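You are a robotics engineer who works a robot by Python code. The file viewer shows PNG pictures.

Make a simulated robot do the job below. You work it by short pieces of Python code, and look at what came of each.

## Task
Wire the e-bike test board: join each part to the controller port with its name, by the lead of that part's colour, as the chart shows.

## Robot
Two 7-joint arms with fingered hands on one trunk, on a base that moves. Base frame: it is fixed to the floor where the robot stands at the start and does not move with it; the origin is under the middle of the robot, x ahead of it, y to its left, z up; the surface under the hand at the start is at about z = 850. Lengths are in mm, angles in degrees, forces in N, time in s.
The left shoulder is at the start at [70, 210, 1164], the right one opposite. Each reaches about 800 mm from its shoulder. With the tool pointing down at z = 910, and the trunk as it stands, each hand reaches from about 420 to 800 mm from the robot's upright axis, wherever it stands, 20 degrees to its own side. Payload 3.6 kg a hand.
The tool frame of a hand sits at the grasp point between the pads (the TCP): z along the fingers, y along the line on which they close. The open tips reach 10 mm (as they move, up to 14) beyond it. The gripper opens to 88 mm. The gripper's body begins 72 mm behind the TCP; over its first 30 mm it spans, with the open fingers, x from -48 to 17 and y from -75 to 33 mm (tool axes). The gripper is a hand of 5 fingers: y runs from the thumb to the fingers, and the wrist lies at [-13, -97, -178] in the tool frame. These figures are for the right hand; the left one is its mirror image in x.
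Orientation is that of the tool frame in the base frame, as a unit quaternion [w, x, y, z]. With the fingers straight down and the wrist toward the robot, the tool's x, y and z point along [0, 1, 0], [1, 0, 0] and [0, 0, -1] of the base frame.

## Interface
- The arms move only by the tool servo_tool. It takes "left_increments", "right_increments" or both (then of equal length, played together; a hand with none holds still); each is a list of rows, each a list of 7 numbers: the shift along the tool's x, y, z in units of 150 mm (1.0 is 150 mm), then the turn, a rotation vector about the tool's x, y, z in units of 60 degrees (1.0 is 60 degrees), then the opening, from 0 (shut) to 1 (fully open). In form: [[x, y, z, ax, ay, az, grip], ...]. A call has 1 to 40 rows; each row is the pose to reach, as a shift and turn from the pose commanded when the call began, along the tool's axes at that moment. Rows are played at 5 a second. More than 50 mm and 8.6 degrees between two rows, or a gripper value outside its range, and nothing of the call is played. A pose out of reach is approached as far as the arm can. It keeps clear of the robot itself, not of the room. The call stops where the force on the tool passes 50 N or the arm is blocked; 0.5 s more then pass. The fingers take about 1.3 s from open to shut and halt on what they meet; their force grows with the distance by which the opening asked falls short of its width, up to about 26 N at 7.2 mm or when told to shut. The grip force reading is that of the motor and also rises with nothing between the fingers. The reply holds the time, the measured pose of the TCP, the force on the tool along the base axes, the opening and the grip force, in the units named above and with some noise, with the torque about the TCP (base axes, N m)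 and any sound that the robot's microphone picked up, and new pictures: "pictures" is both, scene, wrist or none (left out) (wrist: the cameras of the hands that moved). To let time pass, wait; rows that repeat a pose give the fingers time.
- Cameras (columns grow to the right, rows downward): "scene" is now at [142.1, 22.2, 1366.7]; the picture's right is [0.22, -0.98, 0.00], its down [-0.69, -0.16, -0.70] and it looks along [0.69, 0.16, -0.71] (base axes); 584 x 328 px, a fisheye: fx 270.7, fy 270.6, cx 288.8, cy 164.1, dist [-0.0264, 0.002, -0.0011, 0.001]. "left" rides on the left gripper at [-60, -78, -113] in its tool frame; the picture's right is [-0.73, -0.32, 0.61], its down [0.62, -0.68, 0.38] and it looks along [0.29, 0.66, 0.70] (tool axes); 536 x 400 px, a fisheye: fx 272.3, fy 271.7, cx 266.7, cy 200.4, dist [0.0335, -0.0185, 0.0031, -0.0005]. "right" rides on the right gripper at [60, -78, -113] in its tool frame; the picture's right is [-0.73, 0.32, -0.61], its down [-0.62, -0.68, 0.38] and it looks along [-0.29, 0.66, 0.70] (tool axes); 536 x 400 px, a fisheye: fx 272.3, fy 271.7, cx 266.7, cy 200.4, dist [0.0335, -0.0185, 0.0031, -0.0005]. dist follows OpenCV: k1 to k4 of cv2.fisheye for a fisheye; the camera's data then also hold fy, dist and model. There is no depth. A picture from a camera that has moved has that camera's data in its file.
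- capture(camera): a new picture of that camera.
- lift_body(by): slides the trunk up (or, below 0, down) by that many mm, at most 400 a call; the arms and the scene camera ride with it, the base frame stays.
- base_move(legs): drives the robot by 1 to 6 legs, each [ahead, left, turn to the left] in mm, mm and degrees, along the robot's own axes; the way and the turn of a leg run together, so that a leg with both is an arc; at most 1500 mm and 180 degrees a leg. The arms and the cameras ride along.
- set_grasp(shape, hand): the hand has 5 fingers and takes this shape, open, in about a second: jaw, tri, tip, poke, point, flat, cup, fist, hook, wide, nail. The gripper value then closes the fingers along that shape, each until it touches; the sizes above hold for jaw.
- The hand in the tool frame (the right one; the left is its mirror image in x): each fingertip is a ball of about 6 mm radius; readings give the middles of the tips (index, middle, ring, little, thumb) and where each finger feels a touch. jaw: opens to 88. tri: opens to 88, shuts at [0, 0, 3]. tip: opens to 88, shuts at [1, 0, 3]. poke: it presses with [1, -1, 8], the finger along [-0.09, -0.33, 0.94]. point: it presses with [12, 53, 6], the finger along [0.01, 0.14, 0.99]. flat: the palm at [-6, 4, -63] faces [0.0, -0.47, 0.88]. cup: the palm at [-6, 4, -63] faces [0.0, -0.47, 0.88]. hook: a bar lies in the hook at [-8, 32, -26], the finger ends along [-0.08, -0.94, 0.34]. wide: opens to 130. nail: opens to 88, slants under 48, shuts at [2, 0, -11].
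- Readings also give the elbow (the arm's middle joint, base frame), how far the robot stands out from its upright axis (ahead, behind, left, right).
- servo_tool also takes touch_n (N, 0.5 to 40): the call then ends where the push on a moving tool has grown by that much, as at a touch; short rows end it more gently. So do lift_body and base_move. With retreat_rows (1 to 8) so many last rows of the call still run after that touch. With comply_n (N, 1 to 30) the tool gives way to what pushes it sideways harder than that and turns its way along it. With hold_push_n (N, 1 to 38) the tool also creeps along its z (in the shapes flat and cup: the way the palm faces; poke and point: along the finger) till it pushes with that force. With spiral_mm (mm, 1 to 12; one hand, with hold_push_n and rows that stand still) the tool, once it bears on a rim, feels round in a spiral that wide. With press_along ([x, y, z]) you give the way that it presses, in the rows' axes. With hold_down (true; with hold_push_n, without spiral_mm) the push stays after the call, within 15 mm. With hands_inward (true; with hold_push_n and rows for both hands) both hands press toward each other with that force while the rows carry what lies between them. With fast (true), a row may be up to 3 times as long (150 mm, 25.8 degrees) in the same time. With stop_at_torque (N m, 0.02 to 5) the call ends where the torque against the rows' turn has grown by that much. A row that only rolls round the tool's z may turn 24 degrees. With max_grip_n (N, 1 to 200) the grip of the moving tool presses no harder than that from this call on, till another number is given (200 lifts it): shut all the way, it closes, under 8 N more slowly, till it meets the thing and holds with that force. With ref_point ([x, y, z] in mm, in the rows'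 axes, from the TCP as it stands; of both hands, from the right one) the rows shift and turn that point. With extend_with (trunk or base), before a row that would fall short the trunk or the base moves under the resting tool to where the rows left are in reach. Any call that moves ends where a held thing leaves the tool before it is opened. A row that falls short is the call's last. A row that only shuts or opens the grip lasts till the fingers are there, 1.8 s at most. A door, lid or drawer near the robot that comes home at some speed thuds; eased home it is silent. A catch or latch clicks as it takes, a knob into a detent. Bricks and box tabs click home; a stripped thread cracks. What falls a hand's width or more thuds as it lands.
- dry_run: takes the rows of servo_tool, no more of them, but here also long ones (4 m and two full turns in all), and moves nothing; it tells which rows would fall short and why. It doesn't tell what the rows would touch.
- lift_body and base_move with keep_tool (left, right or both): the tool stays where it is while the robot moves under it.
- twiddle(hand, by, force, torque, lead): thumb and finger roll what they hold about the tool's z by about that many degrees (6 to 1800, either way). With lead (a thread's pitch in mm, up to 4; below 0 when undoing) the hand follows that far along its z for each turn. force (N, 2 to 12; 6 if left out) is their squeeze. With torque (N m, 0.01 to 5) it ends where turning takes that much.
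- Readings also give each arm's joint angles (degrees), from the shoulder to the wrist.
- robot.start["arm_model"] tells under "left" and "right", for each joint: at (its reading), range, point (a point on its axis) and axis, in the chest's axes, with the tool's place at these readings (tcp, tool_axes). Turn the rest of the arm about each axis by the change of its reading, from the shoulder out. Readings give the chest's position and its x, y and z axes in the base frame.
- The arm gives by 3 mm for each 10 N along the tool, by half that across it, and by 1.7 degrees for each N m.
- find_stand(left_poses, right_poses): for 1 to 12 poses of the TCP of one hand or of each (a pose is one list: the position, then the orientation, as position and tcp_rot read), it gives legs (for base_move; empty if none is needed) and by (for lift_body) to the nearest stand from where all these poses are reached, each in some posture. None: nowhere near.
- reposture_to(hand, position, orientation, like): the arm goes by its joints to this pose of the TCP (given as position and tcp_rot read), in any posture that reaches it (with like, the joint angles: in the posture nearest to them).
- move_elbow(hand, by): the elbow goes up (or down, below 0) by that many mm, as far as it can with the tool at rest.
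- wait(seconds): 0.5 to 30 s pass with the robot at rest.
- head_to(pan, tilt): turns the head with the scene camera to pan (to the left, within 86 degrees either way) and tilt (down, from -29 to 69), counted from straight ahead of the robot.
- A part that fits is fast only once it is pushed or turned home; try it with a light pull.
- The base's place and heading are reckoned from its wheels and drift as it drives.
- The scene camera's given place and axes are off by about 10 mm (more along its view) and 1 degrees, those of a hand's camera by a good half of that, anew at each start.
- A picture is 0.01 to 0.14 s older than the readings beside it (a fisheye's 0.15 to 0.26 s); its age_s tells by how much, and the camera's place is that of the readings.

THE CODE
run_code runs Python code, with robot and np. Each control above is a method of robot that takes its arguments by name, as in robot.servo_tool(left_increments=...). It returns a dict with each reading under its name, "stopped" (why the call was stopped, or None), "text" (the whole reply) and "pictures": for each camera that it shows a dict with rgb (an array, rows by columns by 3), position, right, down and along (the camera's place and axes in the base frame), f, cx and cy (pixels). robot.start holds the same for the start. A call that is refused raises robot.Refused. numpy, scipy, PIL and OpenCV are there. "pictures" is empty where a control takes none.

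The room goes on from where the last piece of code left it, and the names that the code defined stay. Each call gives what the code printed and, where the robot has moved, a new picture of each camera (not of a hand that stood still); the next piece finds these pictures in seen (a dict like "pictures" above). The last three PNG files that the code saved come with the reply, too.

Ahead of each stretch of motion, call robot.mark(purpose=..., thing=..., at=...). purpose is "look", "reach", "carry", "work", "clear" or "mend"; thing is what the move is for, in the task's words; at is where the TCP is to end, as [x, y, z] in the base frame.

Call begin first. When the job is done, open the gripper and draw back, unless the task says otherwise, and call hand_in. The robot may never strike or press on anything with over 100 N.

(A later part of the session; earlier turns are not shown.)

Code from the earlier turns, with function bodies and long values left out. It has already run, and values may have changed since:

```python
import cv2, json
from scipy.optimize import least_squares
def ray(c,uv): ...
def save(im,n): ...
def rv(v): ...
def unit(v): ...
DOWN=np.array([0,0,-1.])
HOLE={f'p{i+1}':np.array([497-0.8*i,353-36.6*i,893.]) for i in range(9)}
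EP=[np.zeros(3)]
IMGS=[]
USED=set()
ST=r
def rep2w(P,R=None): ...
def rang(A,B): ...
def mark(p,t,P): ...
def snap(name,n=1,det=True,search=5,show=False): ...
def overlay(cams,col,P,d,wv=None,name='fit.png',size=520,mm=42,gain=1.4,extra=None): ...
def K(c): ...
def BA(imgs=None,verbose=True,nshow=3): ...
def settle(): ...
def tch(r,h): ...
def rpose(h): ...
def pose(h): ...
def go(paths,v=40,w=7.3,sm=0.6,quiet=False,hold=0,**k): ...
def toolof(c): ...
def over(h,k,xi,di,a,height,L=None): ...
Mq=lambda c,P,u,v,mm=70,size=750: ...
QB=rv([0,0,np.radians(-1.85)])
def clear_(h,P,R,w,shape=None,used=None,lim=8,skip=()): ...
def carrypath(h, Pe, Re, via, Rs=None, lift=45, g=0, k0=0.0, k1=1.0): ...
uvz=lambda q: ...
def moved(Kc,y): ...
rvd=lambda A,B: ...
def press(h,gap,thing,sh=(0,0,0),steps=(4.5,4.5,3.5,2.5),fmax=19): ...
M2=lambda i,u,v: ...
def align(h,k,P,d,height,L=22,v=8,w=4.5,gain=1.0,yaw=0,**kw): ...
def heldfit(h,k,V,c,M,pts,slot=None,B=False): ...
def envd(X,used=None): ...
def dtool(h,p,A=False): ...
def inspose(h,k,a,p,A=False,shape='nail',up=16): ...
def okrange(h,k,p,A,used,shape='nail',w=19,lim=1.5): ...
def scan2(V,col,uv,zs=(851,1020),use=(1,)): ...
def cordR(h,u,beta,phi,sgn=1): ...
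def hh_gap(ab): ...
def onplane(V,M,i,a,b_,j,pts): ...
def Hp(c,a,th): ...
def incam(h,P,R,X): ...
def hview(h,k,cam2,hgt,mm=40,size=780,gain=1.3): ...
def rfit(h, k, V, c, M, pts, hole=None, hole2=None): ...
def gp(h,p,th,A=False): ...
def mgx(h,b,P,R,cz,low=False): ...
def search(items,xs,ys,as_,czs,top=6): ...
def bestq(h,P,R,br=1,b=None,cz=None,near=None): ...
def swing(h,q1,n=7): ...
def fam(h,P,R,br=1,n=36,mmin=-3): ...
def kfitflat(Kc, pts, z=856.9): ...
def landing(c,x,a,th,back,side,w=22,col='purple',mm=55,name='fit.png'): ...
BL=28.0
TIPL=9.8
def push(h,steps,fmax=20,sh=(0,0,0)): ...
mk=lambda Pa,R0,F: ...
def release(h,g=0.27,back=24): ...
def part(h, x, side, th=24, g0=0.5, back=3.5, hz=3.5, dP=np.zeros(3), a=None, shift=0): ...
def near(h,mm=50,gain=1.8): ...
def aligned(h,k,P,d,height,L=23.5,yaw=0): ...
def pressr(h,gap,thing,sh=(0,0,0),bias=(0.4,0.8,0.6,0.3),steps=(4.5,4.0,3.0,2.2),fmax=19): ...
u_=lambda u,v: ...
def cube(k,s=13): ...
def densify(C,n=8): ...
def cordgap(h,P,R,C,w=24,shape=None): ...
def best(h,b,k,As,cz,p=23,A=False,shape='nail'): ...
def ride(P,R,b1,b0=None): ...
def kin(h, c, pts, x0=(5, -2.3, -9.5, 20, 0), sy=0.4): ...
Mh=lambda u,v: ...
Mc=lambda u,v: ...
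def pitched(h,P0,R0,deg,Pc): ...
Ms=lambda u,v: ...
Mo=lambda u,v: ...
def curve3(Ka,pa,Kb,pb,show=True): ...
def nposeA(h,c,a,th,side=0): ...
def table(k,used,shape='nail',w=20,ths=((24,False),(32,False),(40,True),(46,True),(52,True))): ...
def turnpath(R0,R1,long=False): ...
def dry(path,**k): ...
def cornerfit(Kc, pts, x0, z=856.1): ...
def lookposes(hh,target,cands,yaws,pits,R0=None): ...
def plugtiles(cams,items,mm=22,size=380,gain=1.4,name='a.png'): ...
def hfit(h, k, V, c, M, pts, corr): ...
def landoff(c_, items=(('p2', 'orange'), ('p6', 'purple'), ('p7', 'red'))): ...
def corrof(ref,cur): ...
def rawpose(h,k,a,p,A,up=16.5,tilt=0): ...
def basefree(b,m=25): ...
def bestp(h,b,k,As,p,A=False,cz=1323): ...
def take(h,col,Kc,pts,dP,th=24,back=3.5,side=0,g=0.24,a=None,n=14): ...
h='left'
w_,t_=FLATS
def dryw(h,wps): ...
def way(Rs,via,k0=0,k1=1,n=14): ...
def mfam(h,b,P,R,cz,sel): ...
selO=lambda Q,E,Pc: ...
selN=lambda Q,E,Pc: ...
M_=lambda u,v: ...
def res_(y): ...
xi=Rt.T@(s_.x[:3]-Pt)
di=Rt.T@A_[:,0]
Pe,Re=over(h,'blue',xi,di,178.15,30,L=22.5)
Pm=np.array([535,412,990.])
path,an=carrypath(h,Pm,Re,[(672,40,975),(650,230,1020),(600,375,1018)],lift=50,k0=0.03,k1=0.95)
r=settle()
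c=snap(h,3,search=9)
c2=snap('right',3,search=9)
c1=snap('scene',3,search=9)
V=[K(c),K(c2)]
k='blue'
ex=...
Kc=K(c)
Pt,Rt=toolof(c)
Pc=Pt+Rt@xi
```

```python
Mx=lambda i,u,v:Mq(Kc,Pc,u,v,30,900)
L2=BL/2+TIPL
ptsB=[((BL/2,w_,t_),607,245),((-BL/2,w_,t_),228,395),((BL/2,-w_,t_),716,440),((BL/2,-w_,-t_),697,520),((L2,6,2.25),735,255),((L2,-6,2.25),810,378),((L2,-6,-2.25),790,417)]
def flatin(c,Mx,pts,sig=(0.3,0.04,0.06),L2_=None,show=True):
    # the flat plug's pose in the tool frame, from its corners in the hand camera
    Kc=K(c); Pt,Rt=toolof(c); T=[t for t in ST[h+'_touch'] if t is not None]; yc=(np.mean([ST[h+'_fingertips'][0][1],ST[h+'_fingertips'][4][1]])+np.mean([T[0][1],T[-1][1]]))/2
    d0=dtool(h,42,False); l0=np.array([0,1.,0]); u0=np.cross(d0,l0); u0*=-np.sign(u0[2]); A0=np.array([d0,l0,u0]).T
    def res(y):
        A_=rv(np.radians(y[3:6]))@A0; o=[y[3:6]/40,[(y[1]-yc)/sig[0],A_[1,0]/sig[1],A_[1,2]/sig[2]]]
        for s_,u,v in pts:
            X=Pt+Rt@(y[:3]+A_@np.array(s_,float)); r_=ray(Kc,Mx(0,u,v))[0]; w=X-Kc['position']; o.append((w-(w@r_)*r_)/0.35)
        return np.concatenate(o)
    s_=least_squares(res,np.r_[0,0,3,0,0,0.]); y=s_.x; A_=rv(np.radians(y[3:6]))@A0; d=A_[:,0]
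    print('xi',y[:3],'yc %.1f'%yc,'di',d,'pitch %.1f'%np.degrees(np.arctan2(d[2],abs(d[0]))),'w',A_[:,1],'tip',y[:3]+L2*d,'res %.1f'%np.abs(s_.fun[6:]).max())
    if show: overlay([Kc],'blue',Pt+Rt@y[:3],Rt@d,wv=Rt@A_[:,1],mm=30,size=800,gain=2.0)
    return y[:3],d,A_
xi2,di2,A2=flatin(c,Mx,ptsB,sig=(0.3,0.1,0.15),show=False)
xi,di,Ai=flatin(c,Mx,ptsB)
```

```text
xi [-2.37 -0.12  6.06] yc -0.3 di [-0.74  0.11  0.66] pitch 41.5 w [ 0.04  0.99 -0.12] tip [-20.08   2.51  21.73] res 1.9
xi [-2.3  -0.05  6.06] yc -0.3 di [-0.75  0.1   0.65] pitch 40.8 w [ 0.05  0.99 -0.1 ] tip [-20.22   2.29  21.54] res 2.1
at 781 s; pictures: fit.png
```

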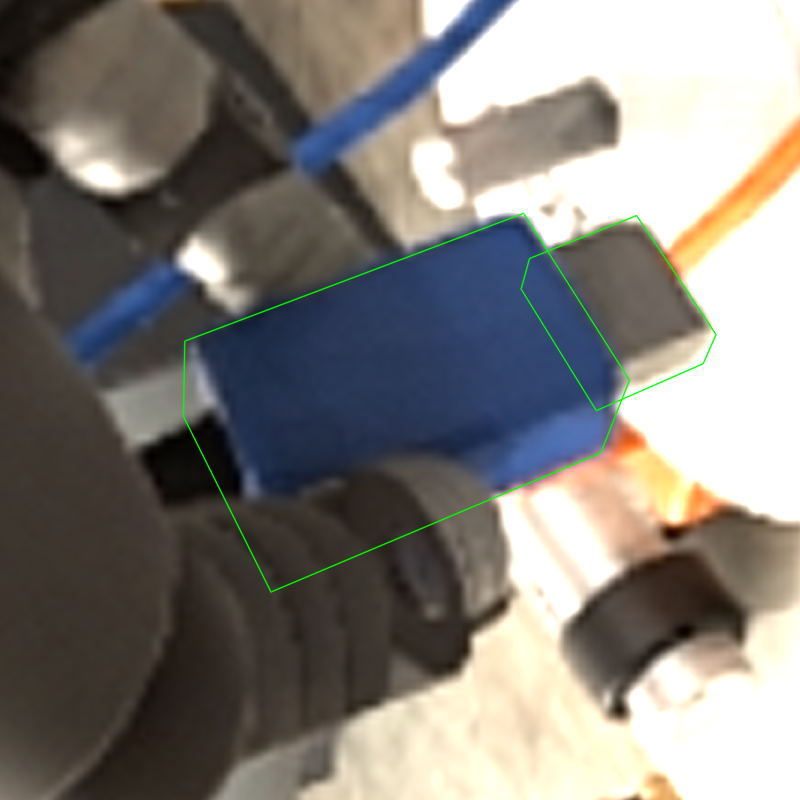

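```python
xi0,di0,A0_=flatin(c,Mx,ptsB,sig=(0.15,0.008,0.02),show=False)
xi=(xi0*2+xi2)/3; di=unit(di0*2+di2); print(xi,di,np.degrees(np.arctan2(di[2],abs(di[0]))))
Pe,Re=over(h,'blue',xi,di,178.15,22,L=23.3); P0,R0=pose(h); print(Pe,rang(R0,Re),clear_(h,*over(h,'blue',xi,di,178.15,-9,L=23.3),13,'tip',USED,lim=12))
path=[(np.r_[Pe[0]+8,Pe[1]+6,P0[2]-12],Re,0),(Pe+[0,2,22],Re,0),(Pe,Re,0)]; print(dry({h:path},v=9))
r=go({h:path},v=9,sm=0.5,touch_n=4); r=settle(); tch(r,h)
c=snap(h,3,search=6); BA(verbose=False); print(list(c['obs'])); Kc=K(c)
save(np.hstack([cv2.resize(np.clip(np.asarray(c['rgb'])*1.4,0,255).astype(np.uint8),None,fx=2,fy=2,interpolation=cv2.INTER_CUBIC)]),'hands.png')
Pc=HOLE['blue']+[0,0,15]; overlay([Kc],None,Pc,DOWN,mm=55,size=900,gain=1.7,extra=[HOLE['blue']+QB@[i*2.6,j*6.3,-0.6] for i in (-1,1) for j in (-1,1)]+cube('blue',15)+[HOLE['p1']])
```

```text
xi [-2.18 -0.1   5.2 ] yc -0.3 di [-0.81  0.02  0.58] pitch 35.5 w [ 0.01  1.   -0.02] tip [-21.55   0.4   19.02] res 3.5
[-2.24 -0.11  5.49] [-0.79  0.05  0.61] 37.492647368482565
[491.72 403.46 935.38] 8.419108976227172 [(7.3, 'motor', 'idx2'), (10.3, 'ctrl', 'th2'), (10.9, 'Sblue', 'idx1')]
(True, 'every row is in reach')
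t 784.5 stopped: None | base [123.5, 42.5, -58.7] chest z 1279.5
  >> left_touch [[-1.5, 9.5, 3.3], None, None, None, [-1.3, -8.0, 2.0]]
  >> left joints allow a turn about the tool's z of [140.0, -50.0]
  left [491.38 403.98 934.93] F [0.0, -0.5, 0.4] w 13.3 gf 11.5 q [-20 108 -83 104 109 -46 104]
   w 13.3 gf 11.8 tips [-1.1, 11.8, 3.5] [-1.0, -13.6, 1.7] touch [[-0.8, 8.7, 2.5], None, None, None, [-0.6, -8.5, 1.6]]
['p1']
at 785 s; pictures: scene, left, hands.png, fit.png
```

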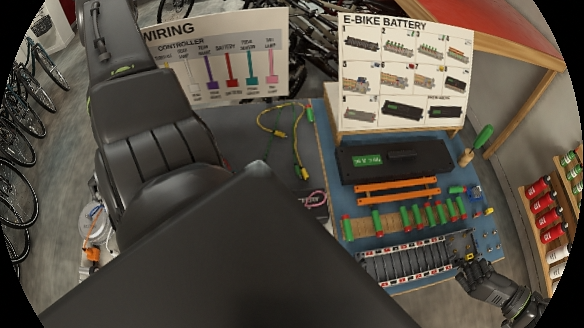

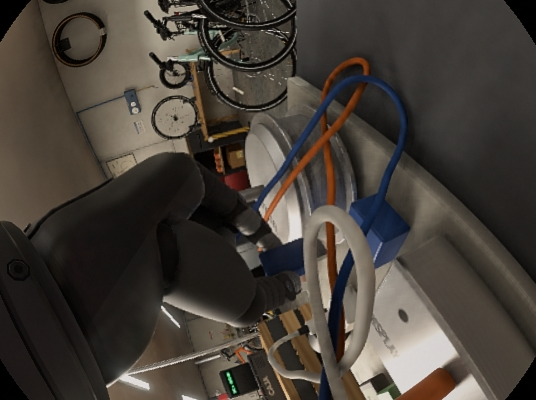

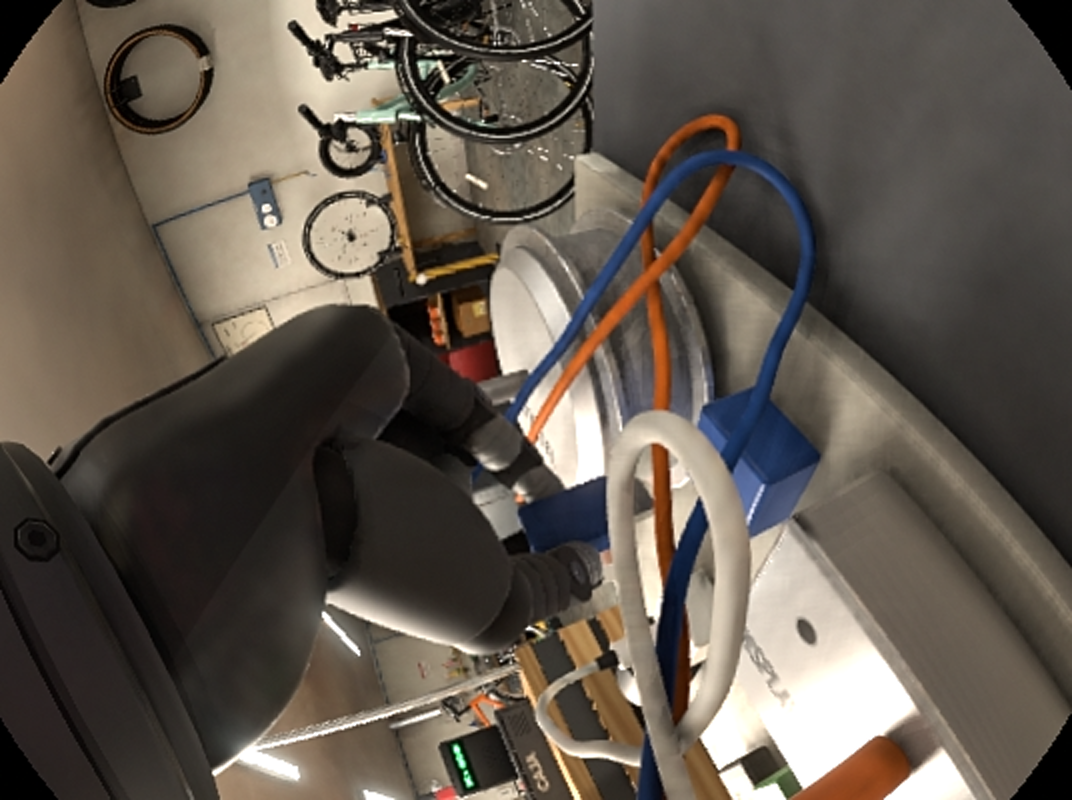

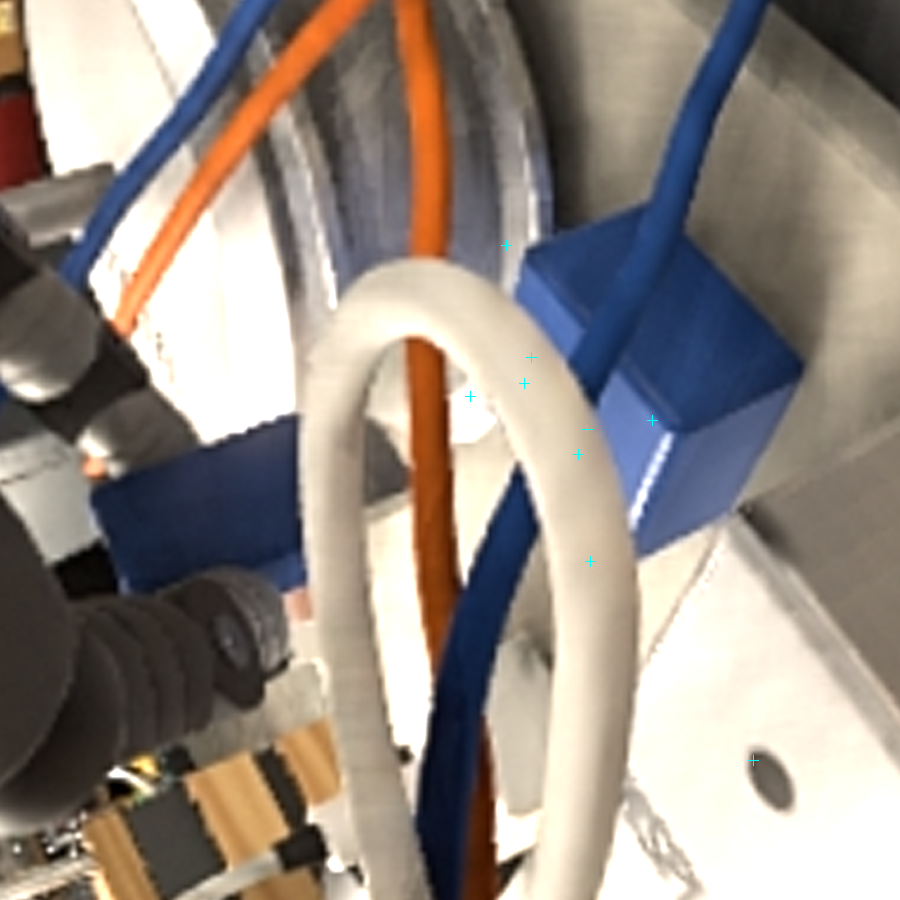

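```python
def regcam(Kc,pts,sig=3.0,px=0.2):
    def res(y):
        o=[y/sig]
        for X,u in pts:
            r_=ray(Kc,u)[0]; w=X-Kc['position']-y; o.append((w-(w@r_)*r_)/px)
        return np.concatenate(o)
    s=least_squares(res,np.zeros(3)); print('shift',s.x,'res',np.round(np.linalg.norm(s.fun[3:].reshape(-1,3),axis=1)*px,2)); return s.x
M_=lambda u,v:Mq(Kc,Pc,u,v,55,900); Hb=HOLE['blue']
for s_ in (14,15,16):
    dl=regcam(Kc,[(HOLE['p1'],M_(771,779)),(Hb+QB@[s_,-s_,0],M_(679,431)),(Hb+QB@[s_,s_,0],M_(524,254)),(Hb+QB@[s_,-s_,-24.2],M_(805,370))])
Pt,Rt=toolof(c); print('dP',pose(h)[0]-Pt,QB)
```

```text
shift [-0.91  2.99  0.23] res [0.37 1.72 1.38 1.89]
shift [1.38 2.01 1.34] res [0.46 1.32 0.75 1.85]
shift [3.67 1.02 2.45] res [1.07 1.24 0.63 2.02]
dP [ 1.36 -1.67 -0.26] [[ 1.    0.03  0.  ]
 [-0.03  1.    0.  ]
 [ 0.    0.    1.  ]]
at 785 s; pictures: none, as the robot has not moved
```

```python
def onz(Kc,u,z):
    r_=ray(Kc,u)[0]; return Kc['position']+r_*(z-Kc['position'][2])/r_[2]
print(Kc['position'],'p1',onz(Kc,M_(771,779),896.8)-HOLE['p1'],onz(Kc,M_(771,779),897.4)-HOLE['p1'],onz(Kc,c['obs']['p1'],896.8)-HOLE['p1'])
for u in ((679,431),(524,254)): print('top',QB.T@(onz(Kc,M_(*u),885)-Hb))
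for z_ in (856,858,860.5): print('bottom',z_,QB.T@(onz(Kc,M_(805,370),z_)-Hb),QB.T@(onz(Kc,M_(646,203),z_)-Hb))
print('ctrl corner',onz(Kc,M_(730,512),896.8))
# the same corners in an earlier registered picture
old=[c_ for c_ in IMGS if 'blue' in c_['obs']]; print(len(old),[ (c_['name'],round(np.linalg.norm(K(c_)['position']-Hb))) for c_ in old][-40:])
old.sort(key=lambda c_:np.linalg.norm(K(c_)['position']-Hb))
overlay([K(c_) for c_ in old[:3]],None,Hb,DOWN,mm=40,size=560,gain=1.6,extra=cube('blue',15)+[X-[0,0,24.5] for X in cube('blue',15)]+[Hb])
```

```text
[611.98 329.69 963.55] p1 [ 0.71 -2.8   0.03] [ 1.74 -2.97  0.63] [ 0.49 -2.73  0.03]
top [ 17.76 -18.92   0.03]
top [16.69 11.45  0.03]
bottom 856 [  7.23 -14.18 -28.97] [  6.68  19.71 -28.97]
bottom 858 [  9.43 -15.21 -26.97] [  8.89  18.05 -26.97]
bottom 860.5 [ 12.18 -16.5  -24.47] [ 11.65  15.97 -24.47]
ctrl corner [519.83 367.03 896.8 ]
137 [('right', 770), ('right', 351), ('scene', 703), ('scene', 704), ('scene', 703), ('scene', 701), ('right', 553), ('scene', 702), ('right', 553), ('right', 553), ('right', 553), ('right', 553), ('right', 553), ('scene', 701), ('right', 553), ('right', 553), ('right', 553), ('scene', 703), ('right', 554), ('right', 367), ('scene', 704), ('right', 367), ('right', 367), ('right', 367), ('scene', 704), ('right', 367), ('right', 488), ('left', 205), ('right', 488), ('left', 217), ('right', 488), ('left', 258), ('right', 490), ('scene', 735), ('scene', 736), ('scene', 736), ('scene', 734), ('scene', 736), ('scene', 735), ('scene', 735)]
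at 785 s; pictures: fit.png
```

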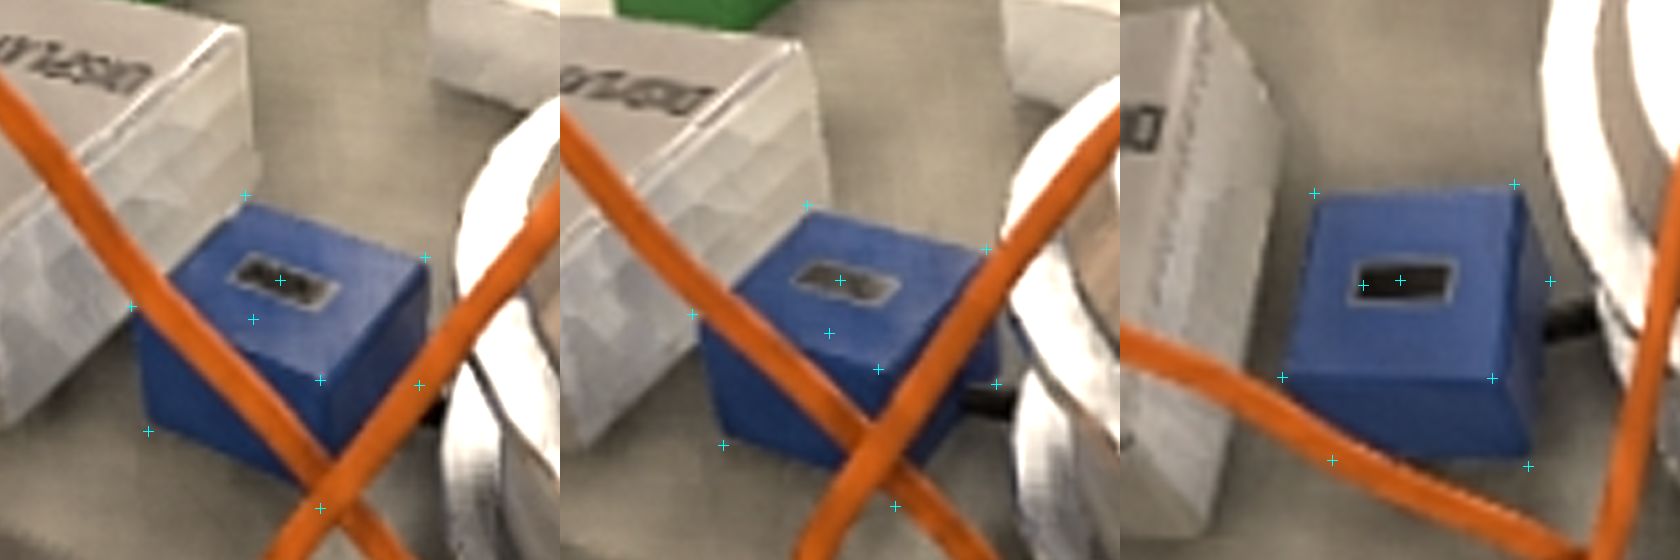

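```python
dl=regcam(Kc,[(HOLE['p1'],c['obs']['p1']),(Hb+QB@[14.9,-14.9,-0.7],M_(679,431)),(Hb+QB@[14.9,14.9,-0.7],M_(524,254)),(Hb+QB@[14.9,-14.9,-22.7],M_(805,370))])
Pt,Rt=toolof(c); Pc_=Pt+dl+Rt@xi; d_=Rt@di; print('tip',Pc_+23.3*d_-Hb,d_)
P0,R0=pose(h); e=Hb+[0,0,5]-(Pc_+23.3*d_); print(e)
r=go({h:[(P0+e*[1,1,0.4],R0,0),(P0+e,R0,0)]},v=4,sm=0.4,touch_n=3,quiet=True); r=settle(); tch(r,h); print(r[h+'_force'])
c=snap(h,3,search=6); print(list(c['obs'])); Kc=K(c)
Pc=HOLE['blue']+[0,0,8]; overlay([Kc],None,Pc,DOWN,mm=50,size=1000,gain=1.9,extra=[X-dl for X in [HOLE['blue']+QB@[i*2.6,j*6.3,-0.6] for i in (-1,1) for j in (-1,1)]+[HOLE['p1']]])
```

```text
shift [0.11 2.58 0.42] res [0.1  0.82 0.39 0.81]
tip [-1.72  5.08 21.92] [ 0. -0. -1.]
[  1.72  -5.08 -16.92]
   w 13.1 gf 11.9 tips [-1.1, 11.8, 3.5] [-1.2, -13.1, 2.4] touch [[-0.3, 9.7, 2.9], None, None, None, [-0.6, -9.5, 3.5]]
[0.3, 0.3, -0.4]
['p1']
at 787 s; pictures: scene, left, fit.png
```

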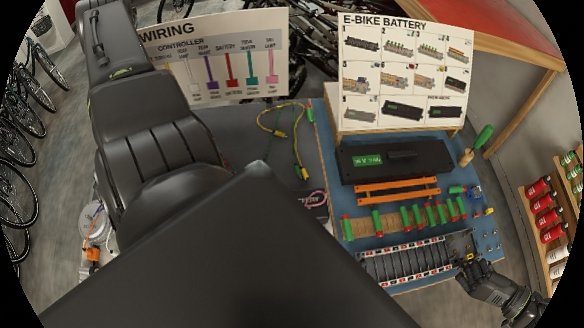

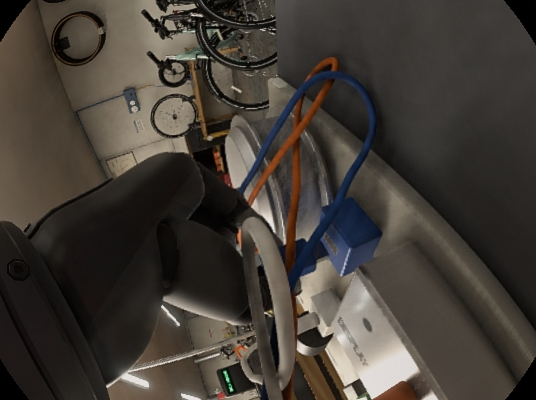

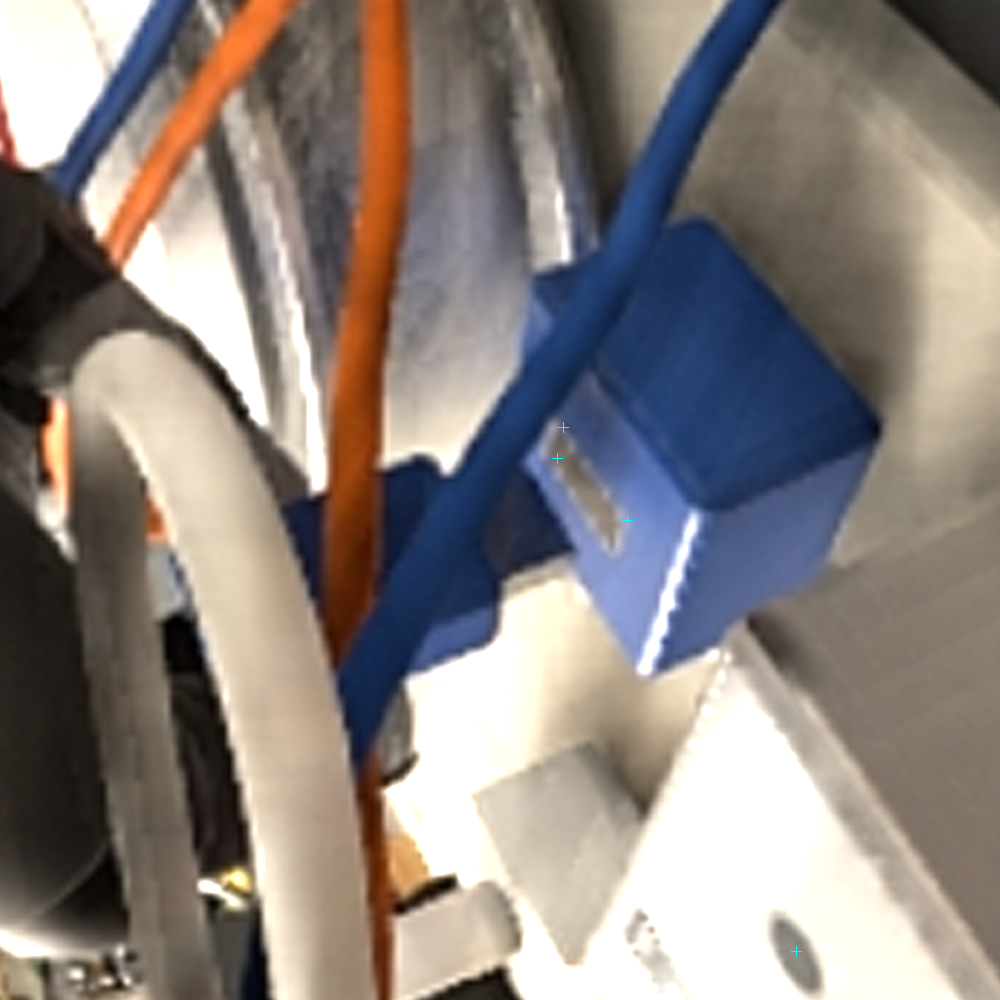

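```python
c=snap(h,6,search=6); Kc=K(c); Pt,Rt=toolof(c)
Pc=HOLE['blue']+[0,0,2]; overlay([Kc],'blue',Pt+Rt@xi,Rt@di,wv=Rt[:,1],mm=22,size=500,gain=2.4,name='fit2.png')
overlay([Kc],None,Pc,DOWN,mm=27,size=1080,gain=2.3); print(pose(h)[0]-Pt,Kc['position'])
```

```text
[ 0.95 -1.06 -0.55] [614.13 325.12 946.78]
at 787 s; pictures: fit2.png, fit.png
```

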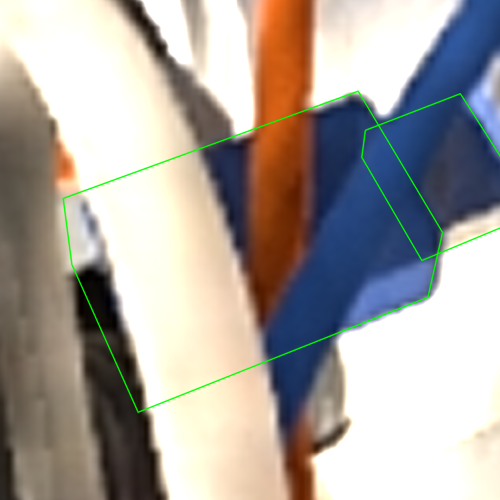

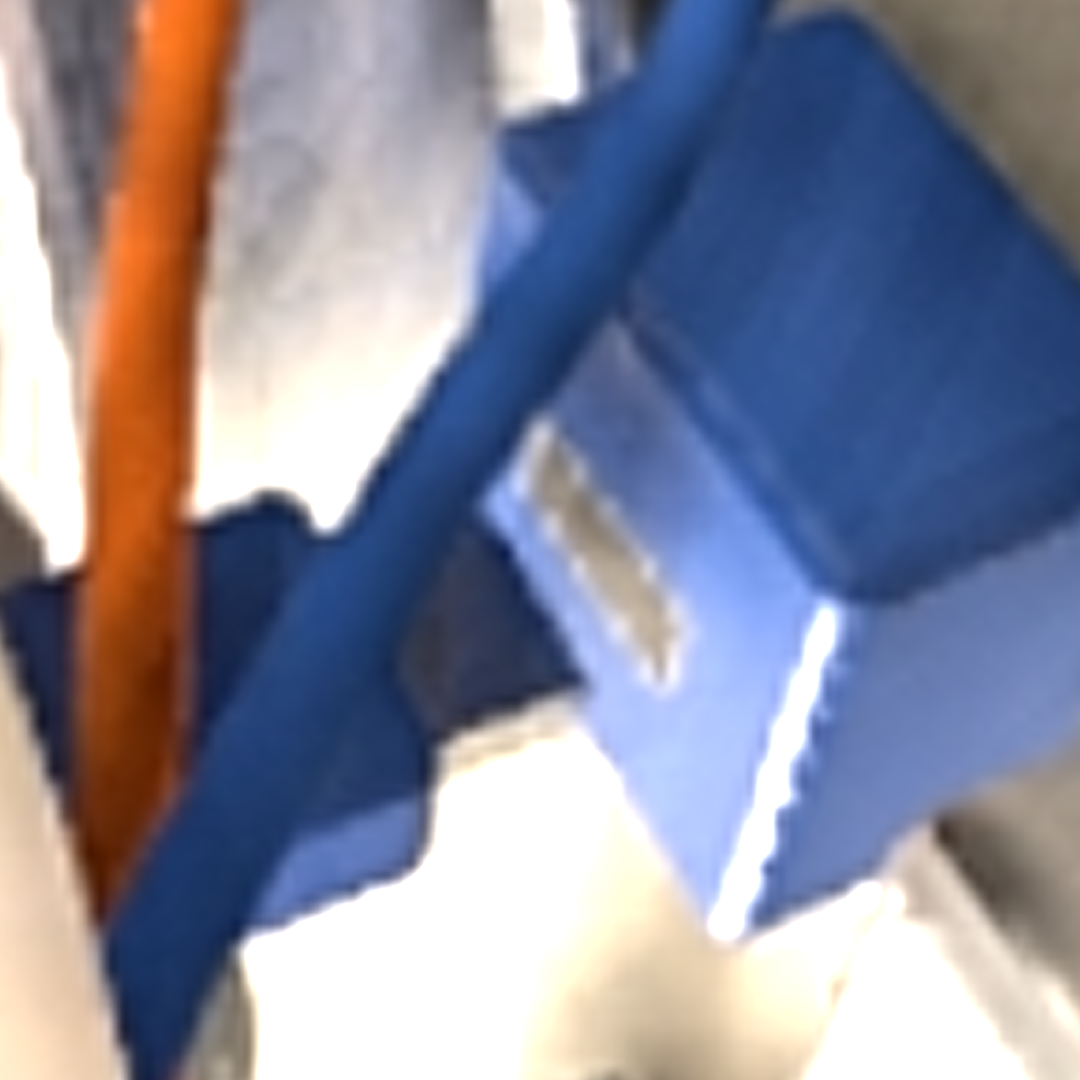

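```python
M_=lambda u,v:Mq(Kc,Pc,u,v,27,1080)
sl=np.mean([(545,418),(515,478),(692,620),(668,692)],0)
for s_ in (14.6,15.0):
    dl=regcam(Kc,[(HOLE['p1'],c['obs']['p1']),(Hb+[0,0,-0.5],M_(*sl)),(Hb+QB@[s_,-s_,-0.7],M_(840,603)),(Hb+QB@[s_,s_,-0.7],M_(497,128)),(Hb+QB@[-s_,-s_,-0.7],M_(722,950))],px=0.4)
# slot corners on its plane
for u in ((545,418),(515,478),(692,620),(668,692)):
    r_=ray(Kc,M_(*u))[0]; C=Kc['position']+dl; print('slot',QB.T@(C+r_*(884.5-C[2])/r_[2]-Hb))
Pq=Pt+dl+Rt@xi; dq=Rt@di; print('tip by model',QB.T@(Pq+23.5*dq-Hb),dq)
for nm,u,s3 in (('near top',(590,686),(2.25,-6)),('near low',(580,732),(-2.25,-6)),('far top',(478,505),(2.25,6))):
    r_=ray(Kc,M_(*u))[0]; C=Kc['position']+dl; X=Pq+23.5*dq+QB@[s3[0],s3[1],0]; Y=C+r_*((X-C)@r_); print(nm,QB.T@(Y-Hb)-[s3[0],s3[1],0],r_)
```

```text
shift [-3.02  3.94 -1.16] res [0.4  0.28 0.33 0.63 0.8 ]
shift [-2.09  3.43 -0.75] res [0.09 0.26 0.11 0.31 0.37]
slot [ 2.48  6.99 -0.47]
slot [-4.23  8.49 -0.47]
slot [ 3.13 -6.84 -0.47]
slot [-3.37 -6.58 -0.47]
tip by model [-2.51  0.38  4.19] [ 0. -0. -1.]
near top [-2.72 -0.11  4.12] [-0.81  0.45 -0.37]
near low [-2.57  0.01  3.93] [-0.82  0.44 -0.37]
far top [-2.8  -0.43  3.76] [-0.78  0.51 -0.36]
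at 787 s; pictures: none, as the robot has not moved
```

```python
P0,R0=pose(h); mark('work','blue plug into the blue socket',P0+[2.4,0,-14])
r=go({h:[(P0+[2.4,-0.1,-1.2],R0,0),(P0+[2.4,-0.1,-7.5],R0,0)]},v=1.6,sm=0.3,hold=1,quiet=True,touch_n=3.5); print(rep2w(*rpose(h))[0]-P0,r[h+'_force'],r[h+'_moment'],r['stopped']); tch(r,h)
c=snap(h,4,search=6); Kc=K(c); Pt,Rt=toolof(c); overlay([Kc],None,Pc,DOWN,mm=27,size=1080,gain=2.3)
```

```text
[ 2.93 -1.32 -7.28] [0.3, 1.1, 1.9] [0.0, 0.02, -0.03] None
   w 11.2 gf 16.7 tips [-1.1, 11.8, 3.5] [1.0, -10.7, 1.5] touch [[-0.5, 10.8, 3.0], None, None, None, [1.6, -8.6, 2.8]]
at 790 s; pictures: scene, left, fit.png
```

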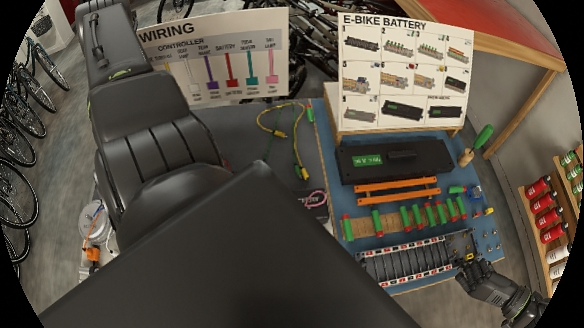

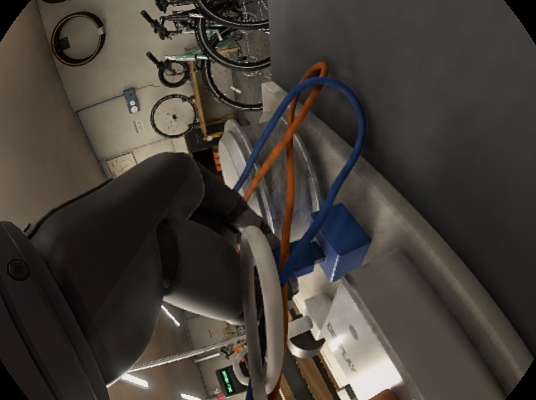

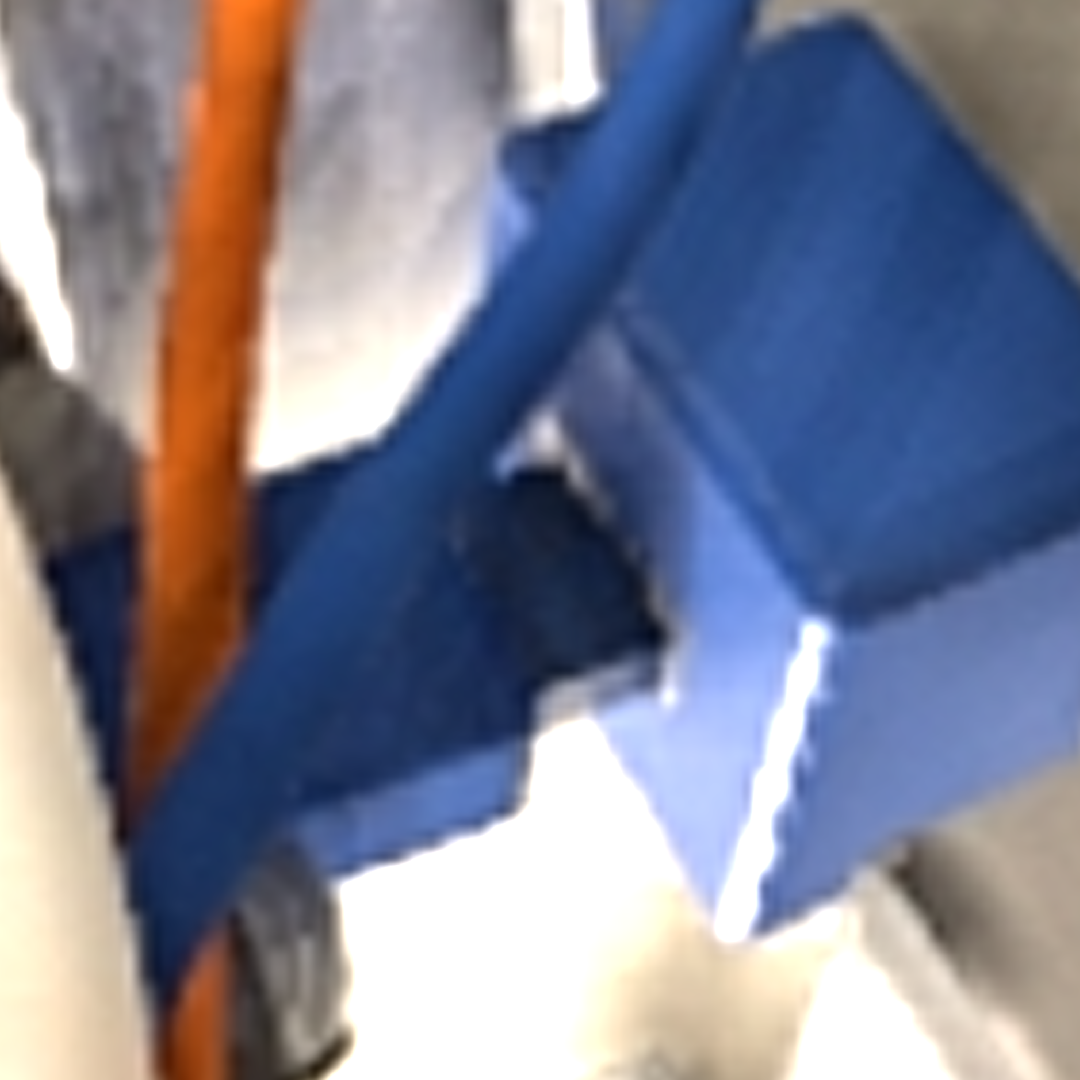

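```python
sn=push(h,(2.6,),fmax=9,sh=(0,0.7,0)); tch(ST,h)
c=snap(h,4,search=6); Kc=K(c); Pt,Rt=toolof(c); overlay([Kc],None,Pc,DOWN,mm=27,size=1080,gain=2.3)
```

```text
push [493.7 400.4 909.4] F [1.  1.6 3.5] w 9.3 thumb [3.3, -11.5, 2.5]  
   w 9.3 gf 26.0 tips [0.1, 12.5, 2.8] [3.3, -11.5, 2.5] touch [[0.2, 11.7, 3.6], None, None, None, [2.5, -6.6, 2.4]]
at 791 s; pictures: scene, fit.png
```

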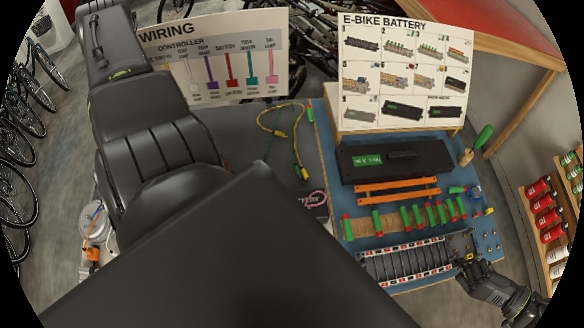

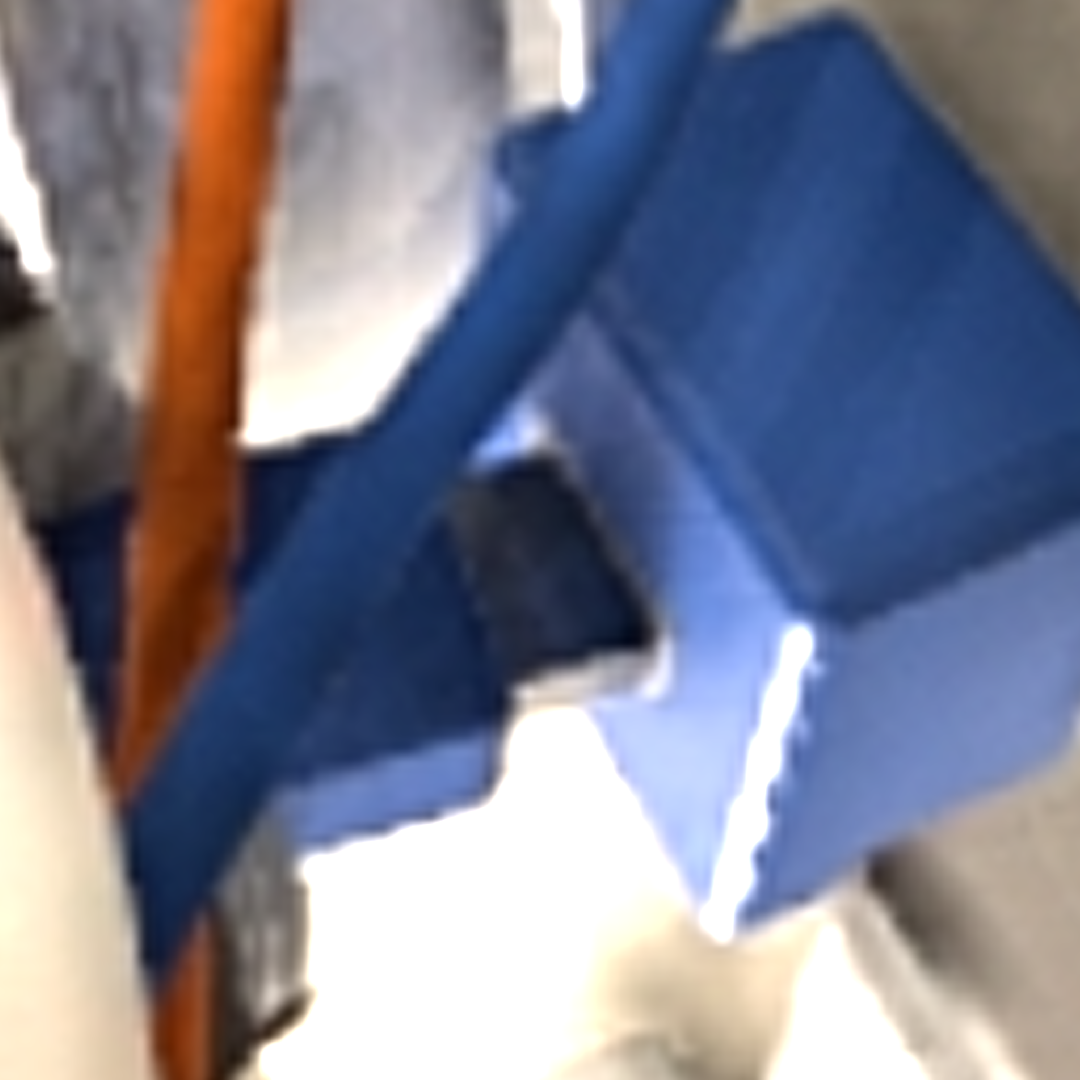

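```python
M_=lambda u,v:Mq(Kc,Pc,u,v,27,1080); s_=15.0
dl=regcam(Kc,[(HOLE['p1'],c['obs']['p1']),(Hb+QB@[s_,-s_,-0.7],M_(826,626)),(Hb+QB@[s_,s_,-0.7],M_(497,128)),(Hb+QB@[-s_,-s_,-0.7],M_(716,948))],px=0.4) if 'p1' in c['obs'] else regcam(Kc,[(Hb+QB@[s_,-s_,-0.7],M_(826,626)),(Hb+QB@[s_,s_,-0.7],M_(497,128)),(Hb+QB@[-s_,-s_,-0.7],M_(716,948))],px=0.4)
C=Kc['position']+dl
for nm,u in (('rim+x+y',(535,412)),('rim-x-y',(660,700)),('tip near top',(654,644)),('tip far top',(548,452)),('tip near low',(640,690))):
    r_=ray(Kc,M_(*u))[0]; print(nm,QB.T@(C+r_*(884.5-C[2])/r_[2]-Hb))
overlay([Kc],None,Pc+[0,0,12],DOWN,mm=36,size=1000,gain=2.6,extra=[Hb-dl+QB@[i*2.25,j*6,z_] for i,j in ((1,1),(1,-1),(-1,-1)) for z_ in (-0.5,9.3)]+[Hb-dl+QB@[i*5.8,j*8,z_] for i,j in ((1,1),(1,-1),(-1,-1)) for z_ in (9.3,37)])
print(ST['text'][:900])
```

```text
shift [-2.84  3.96 -0.96] res [0.29 0.43 0.42]
rim+x+y [ 1.67  8.1  -0.47]
rim-x-y [-4.48 -6.09 -0.47]
tip near top [-1.35 -4.71 -0.47]
tip far top [ 0.33  6.49 -0.47]
tip near low [-6.01 -4.43 -0.47]
time: 790.6
left_position: [493.2, 400.8, 909.4]
left_tcp_rot: [-0.442, 0.044, 0.896, -0.006]
left_force: [1.0, 1.6, 3.5]
left_moment: [0.02, 0.03, 0.01]
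left_gripper_width: 9.3
left_grasp_force: 26.0
left_shape: tip
left_fingertips: [[0.1, 12.5, 2.8], [7.1, -1.7, -48.6], [21.4, -2.8, -55.4], [31.3, -4.5, -59.1], [3.3, -11.5, 2.5]]
left_touch: [[0.2, 11.7, 3.6], -, -, -, [2.5, -6.6, 2.4]]
left_joint angles: [-20.1, 103.1, -80.8, 100.4, 108.1, -48.7, 106.1]
left_elbow: [607.8, 230.1, 1318.8]
right_position: [238.9, -360.9, 1019.5]
right_tcp_rot: [0.506, 0.104, 0.854, -0.062]
right_force: [-0.3, 0.3, -0.5]
right_moment: [-0.01, -0.01, 0.0]
right_gripper_width: 25.0
right_grasp_force: 0.0
right_shape: nail
right_fingertips: [[2.1, 19.4, -11.2], [-7.3, -2.7, -40.2], [-21.6, -6.7, -47.4], [-29.3, -6.9, -52.1], [0.5, -19.1, -10.5]]
right_joint angles: [87.4, 69.2, -120.9, 122.0, -15.4, 25.1, 1
at 791 s; pictures: fit.png
```

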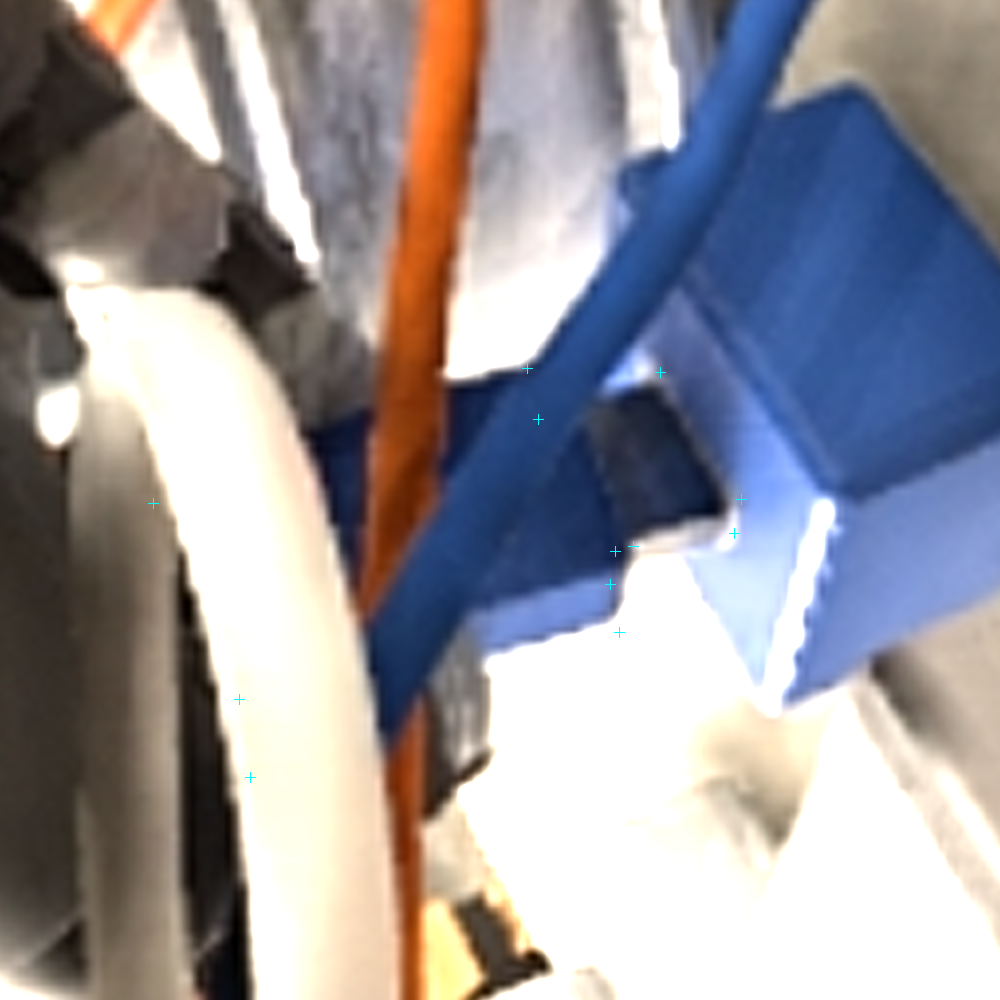

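```python
P0,R0=pose(h); mark('mend','blue plug on the rim of the blue socket',P0+[1.5,0,6.5])
r=go({h:[(P0+[0,0,5],R0,0),(P0+[1.5,0,6.8],R0,0)]},v=2.5,sm=0.3,hold=1,quiet=True); r=settle(); tch(r,h); print(r[h+'_force'],pose(h)[0])
c=snap(h,6,search=6); Kc=K(c); Pt,Rt=toolof(c); overlay([Kc],'blue',Pt+Rt@xi,Rt@di,wv=Rt[:,1],mm=30,size=800,gain=2.6,name='fit2.png'); overlay([Kc],None,Pc,DOWN,mm=27,size=1080,gain=2.3)
```

```text
w 8.1 gf 12.0 tips [-0.4, 11.3, 3.4] [1.8, -12.4, 3.3] touch [[-0.2, 9.3, 4.0], None, None, None, [1.3, -9.6, 2.5]]
[-0.2, 0.3, -0.5] [496.   399.96 915.32]
at 792 s; pictures: scene, left, fit2.png, fit.png
```

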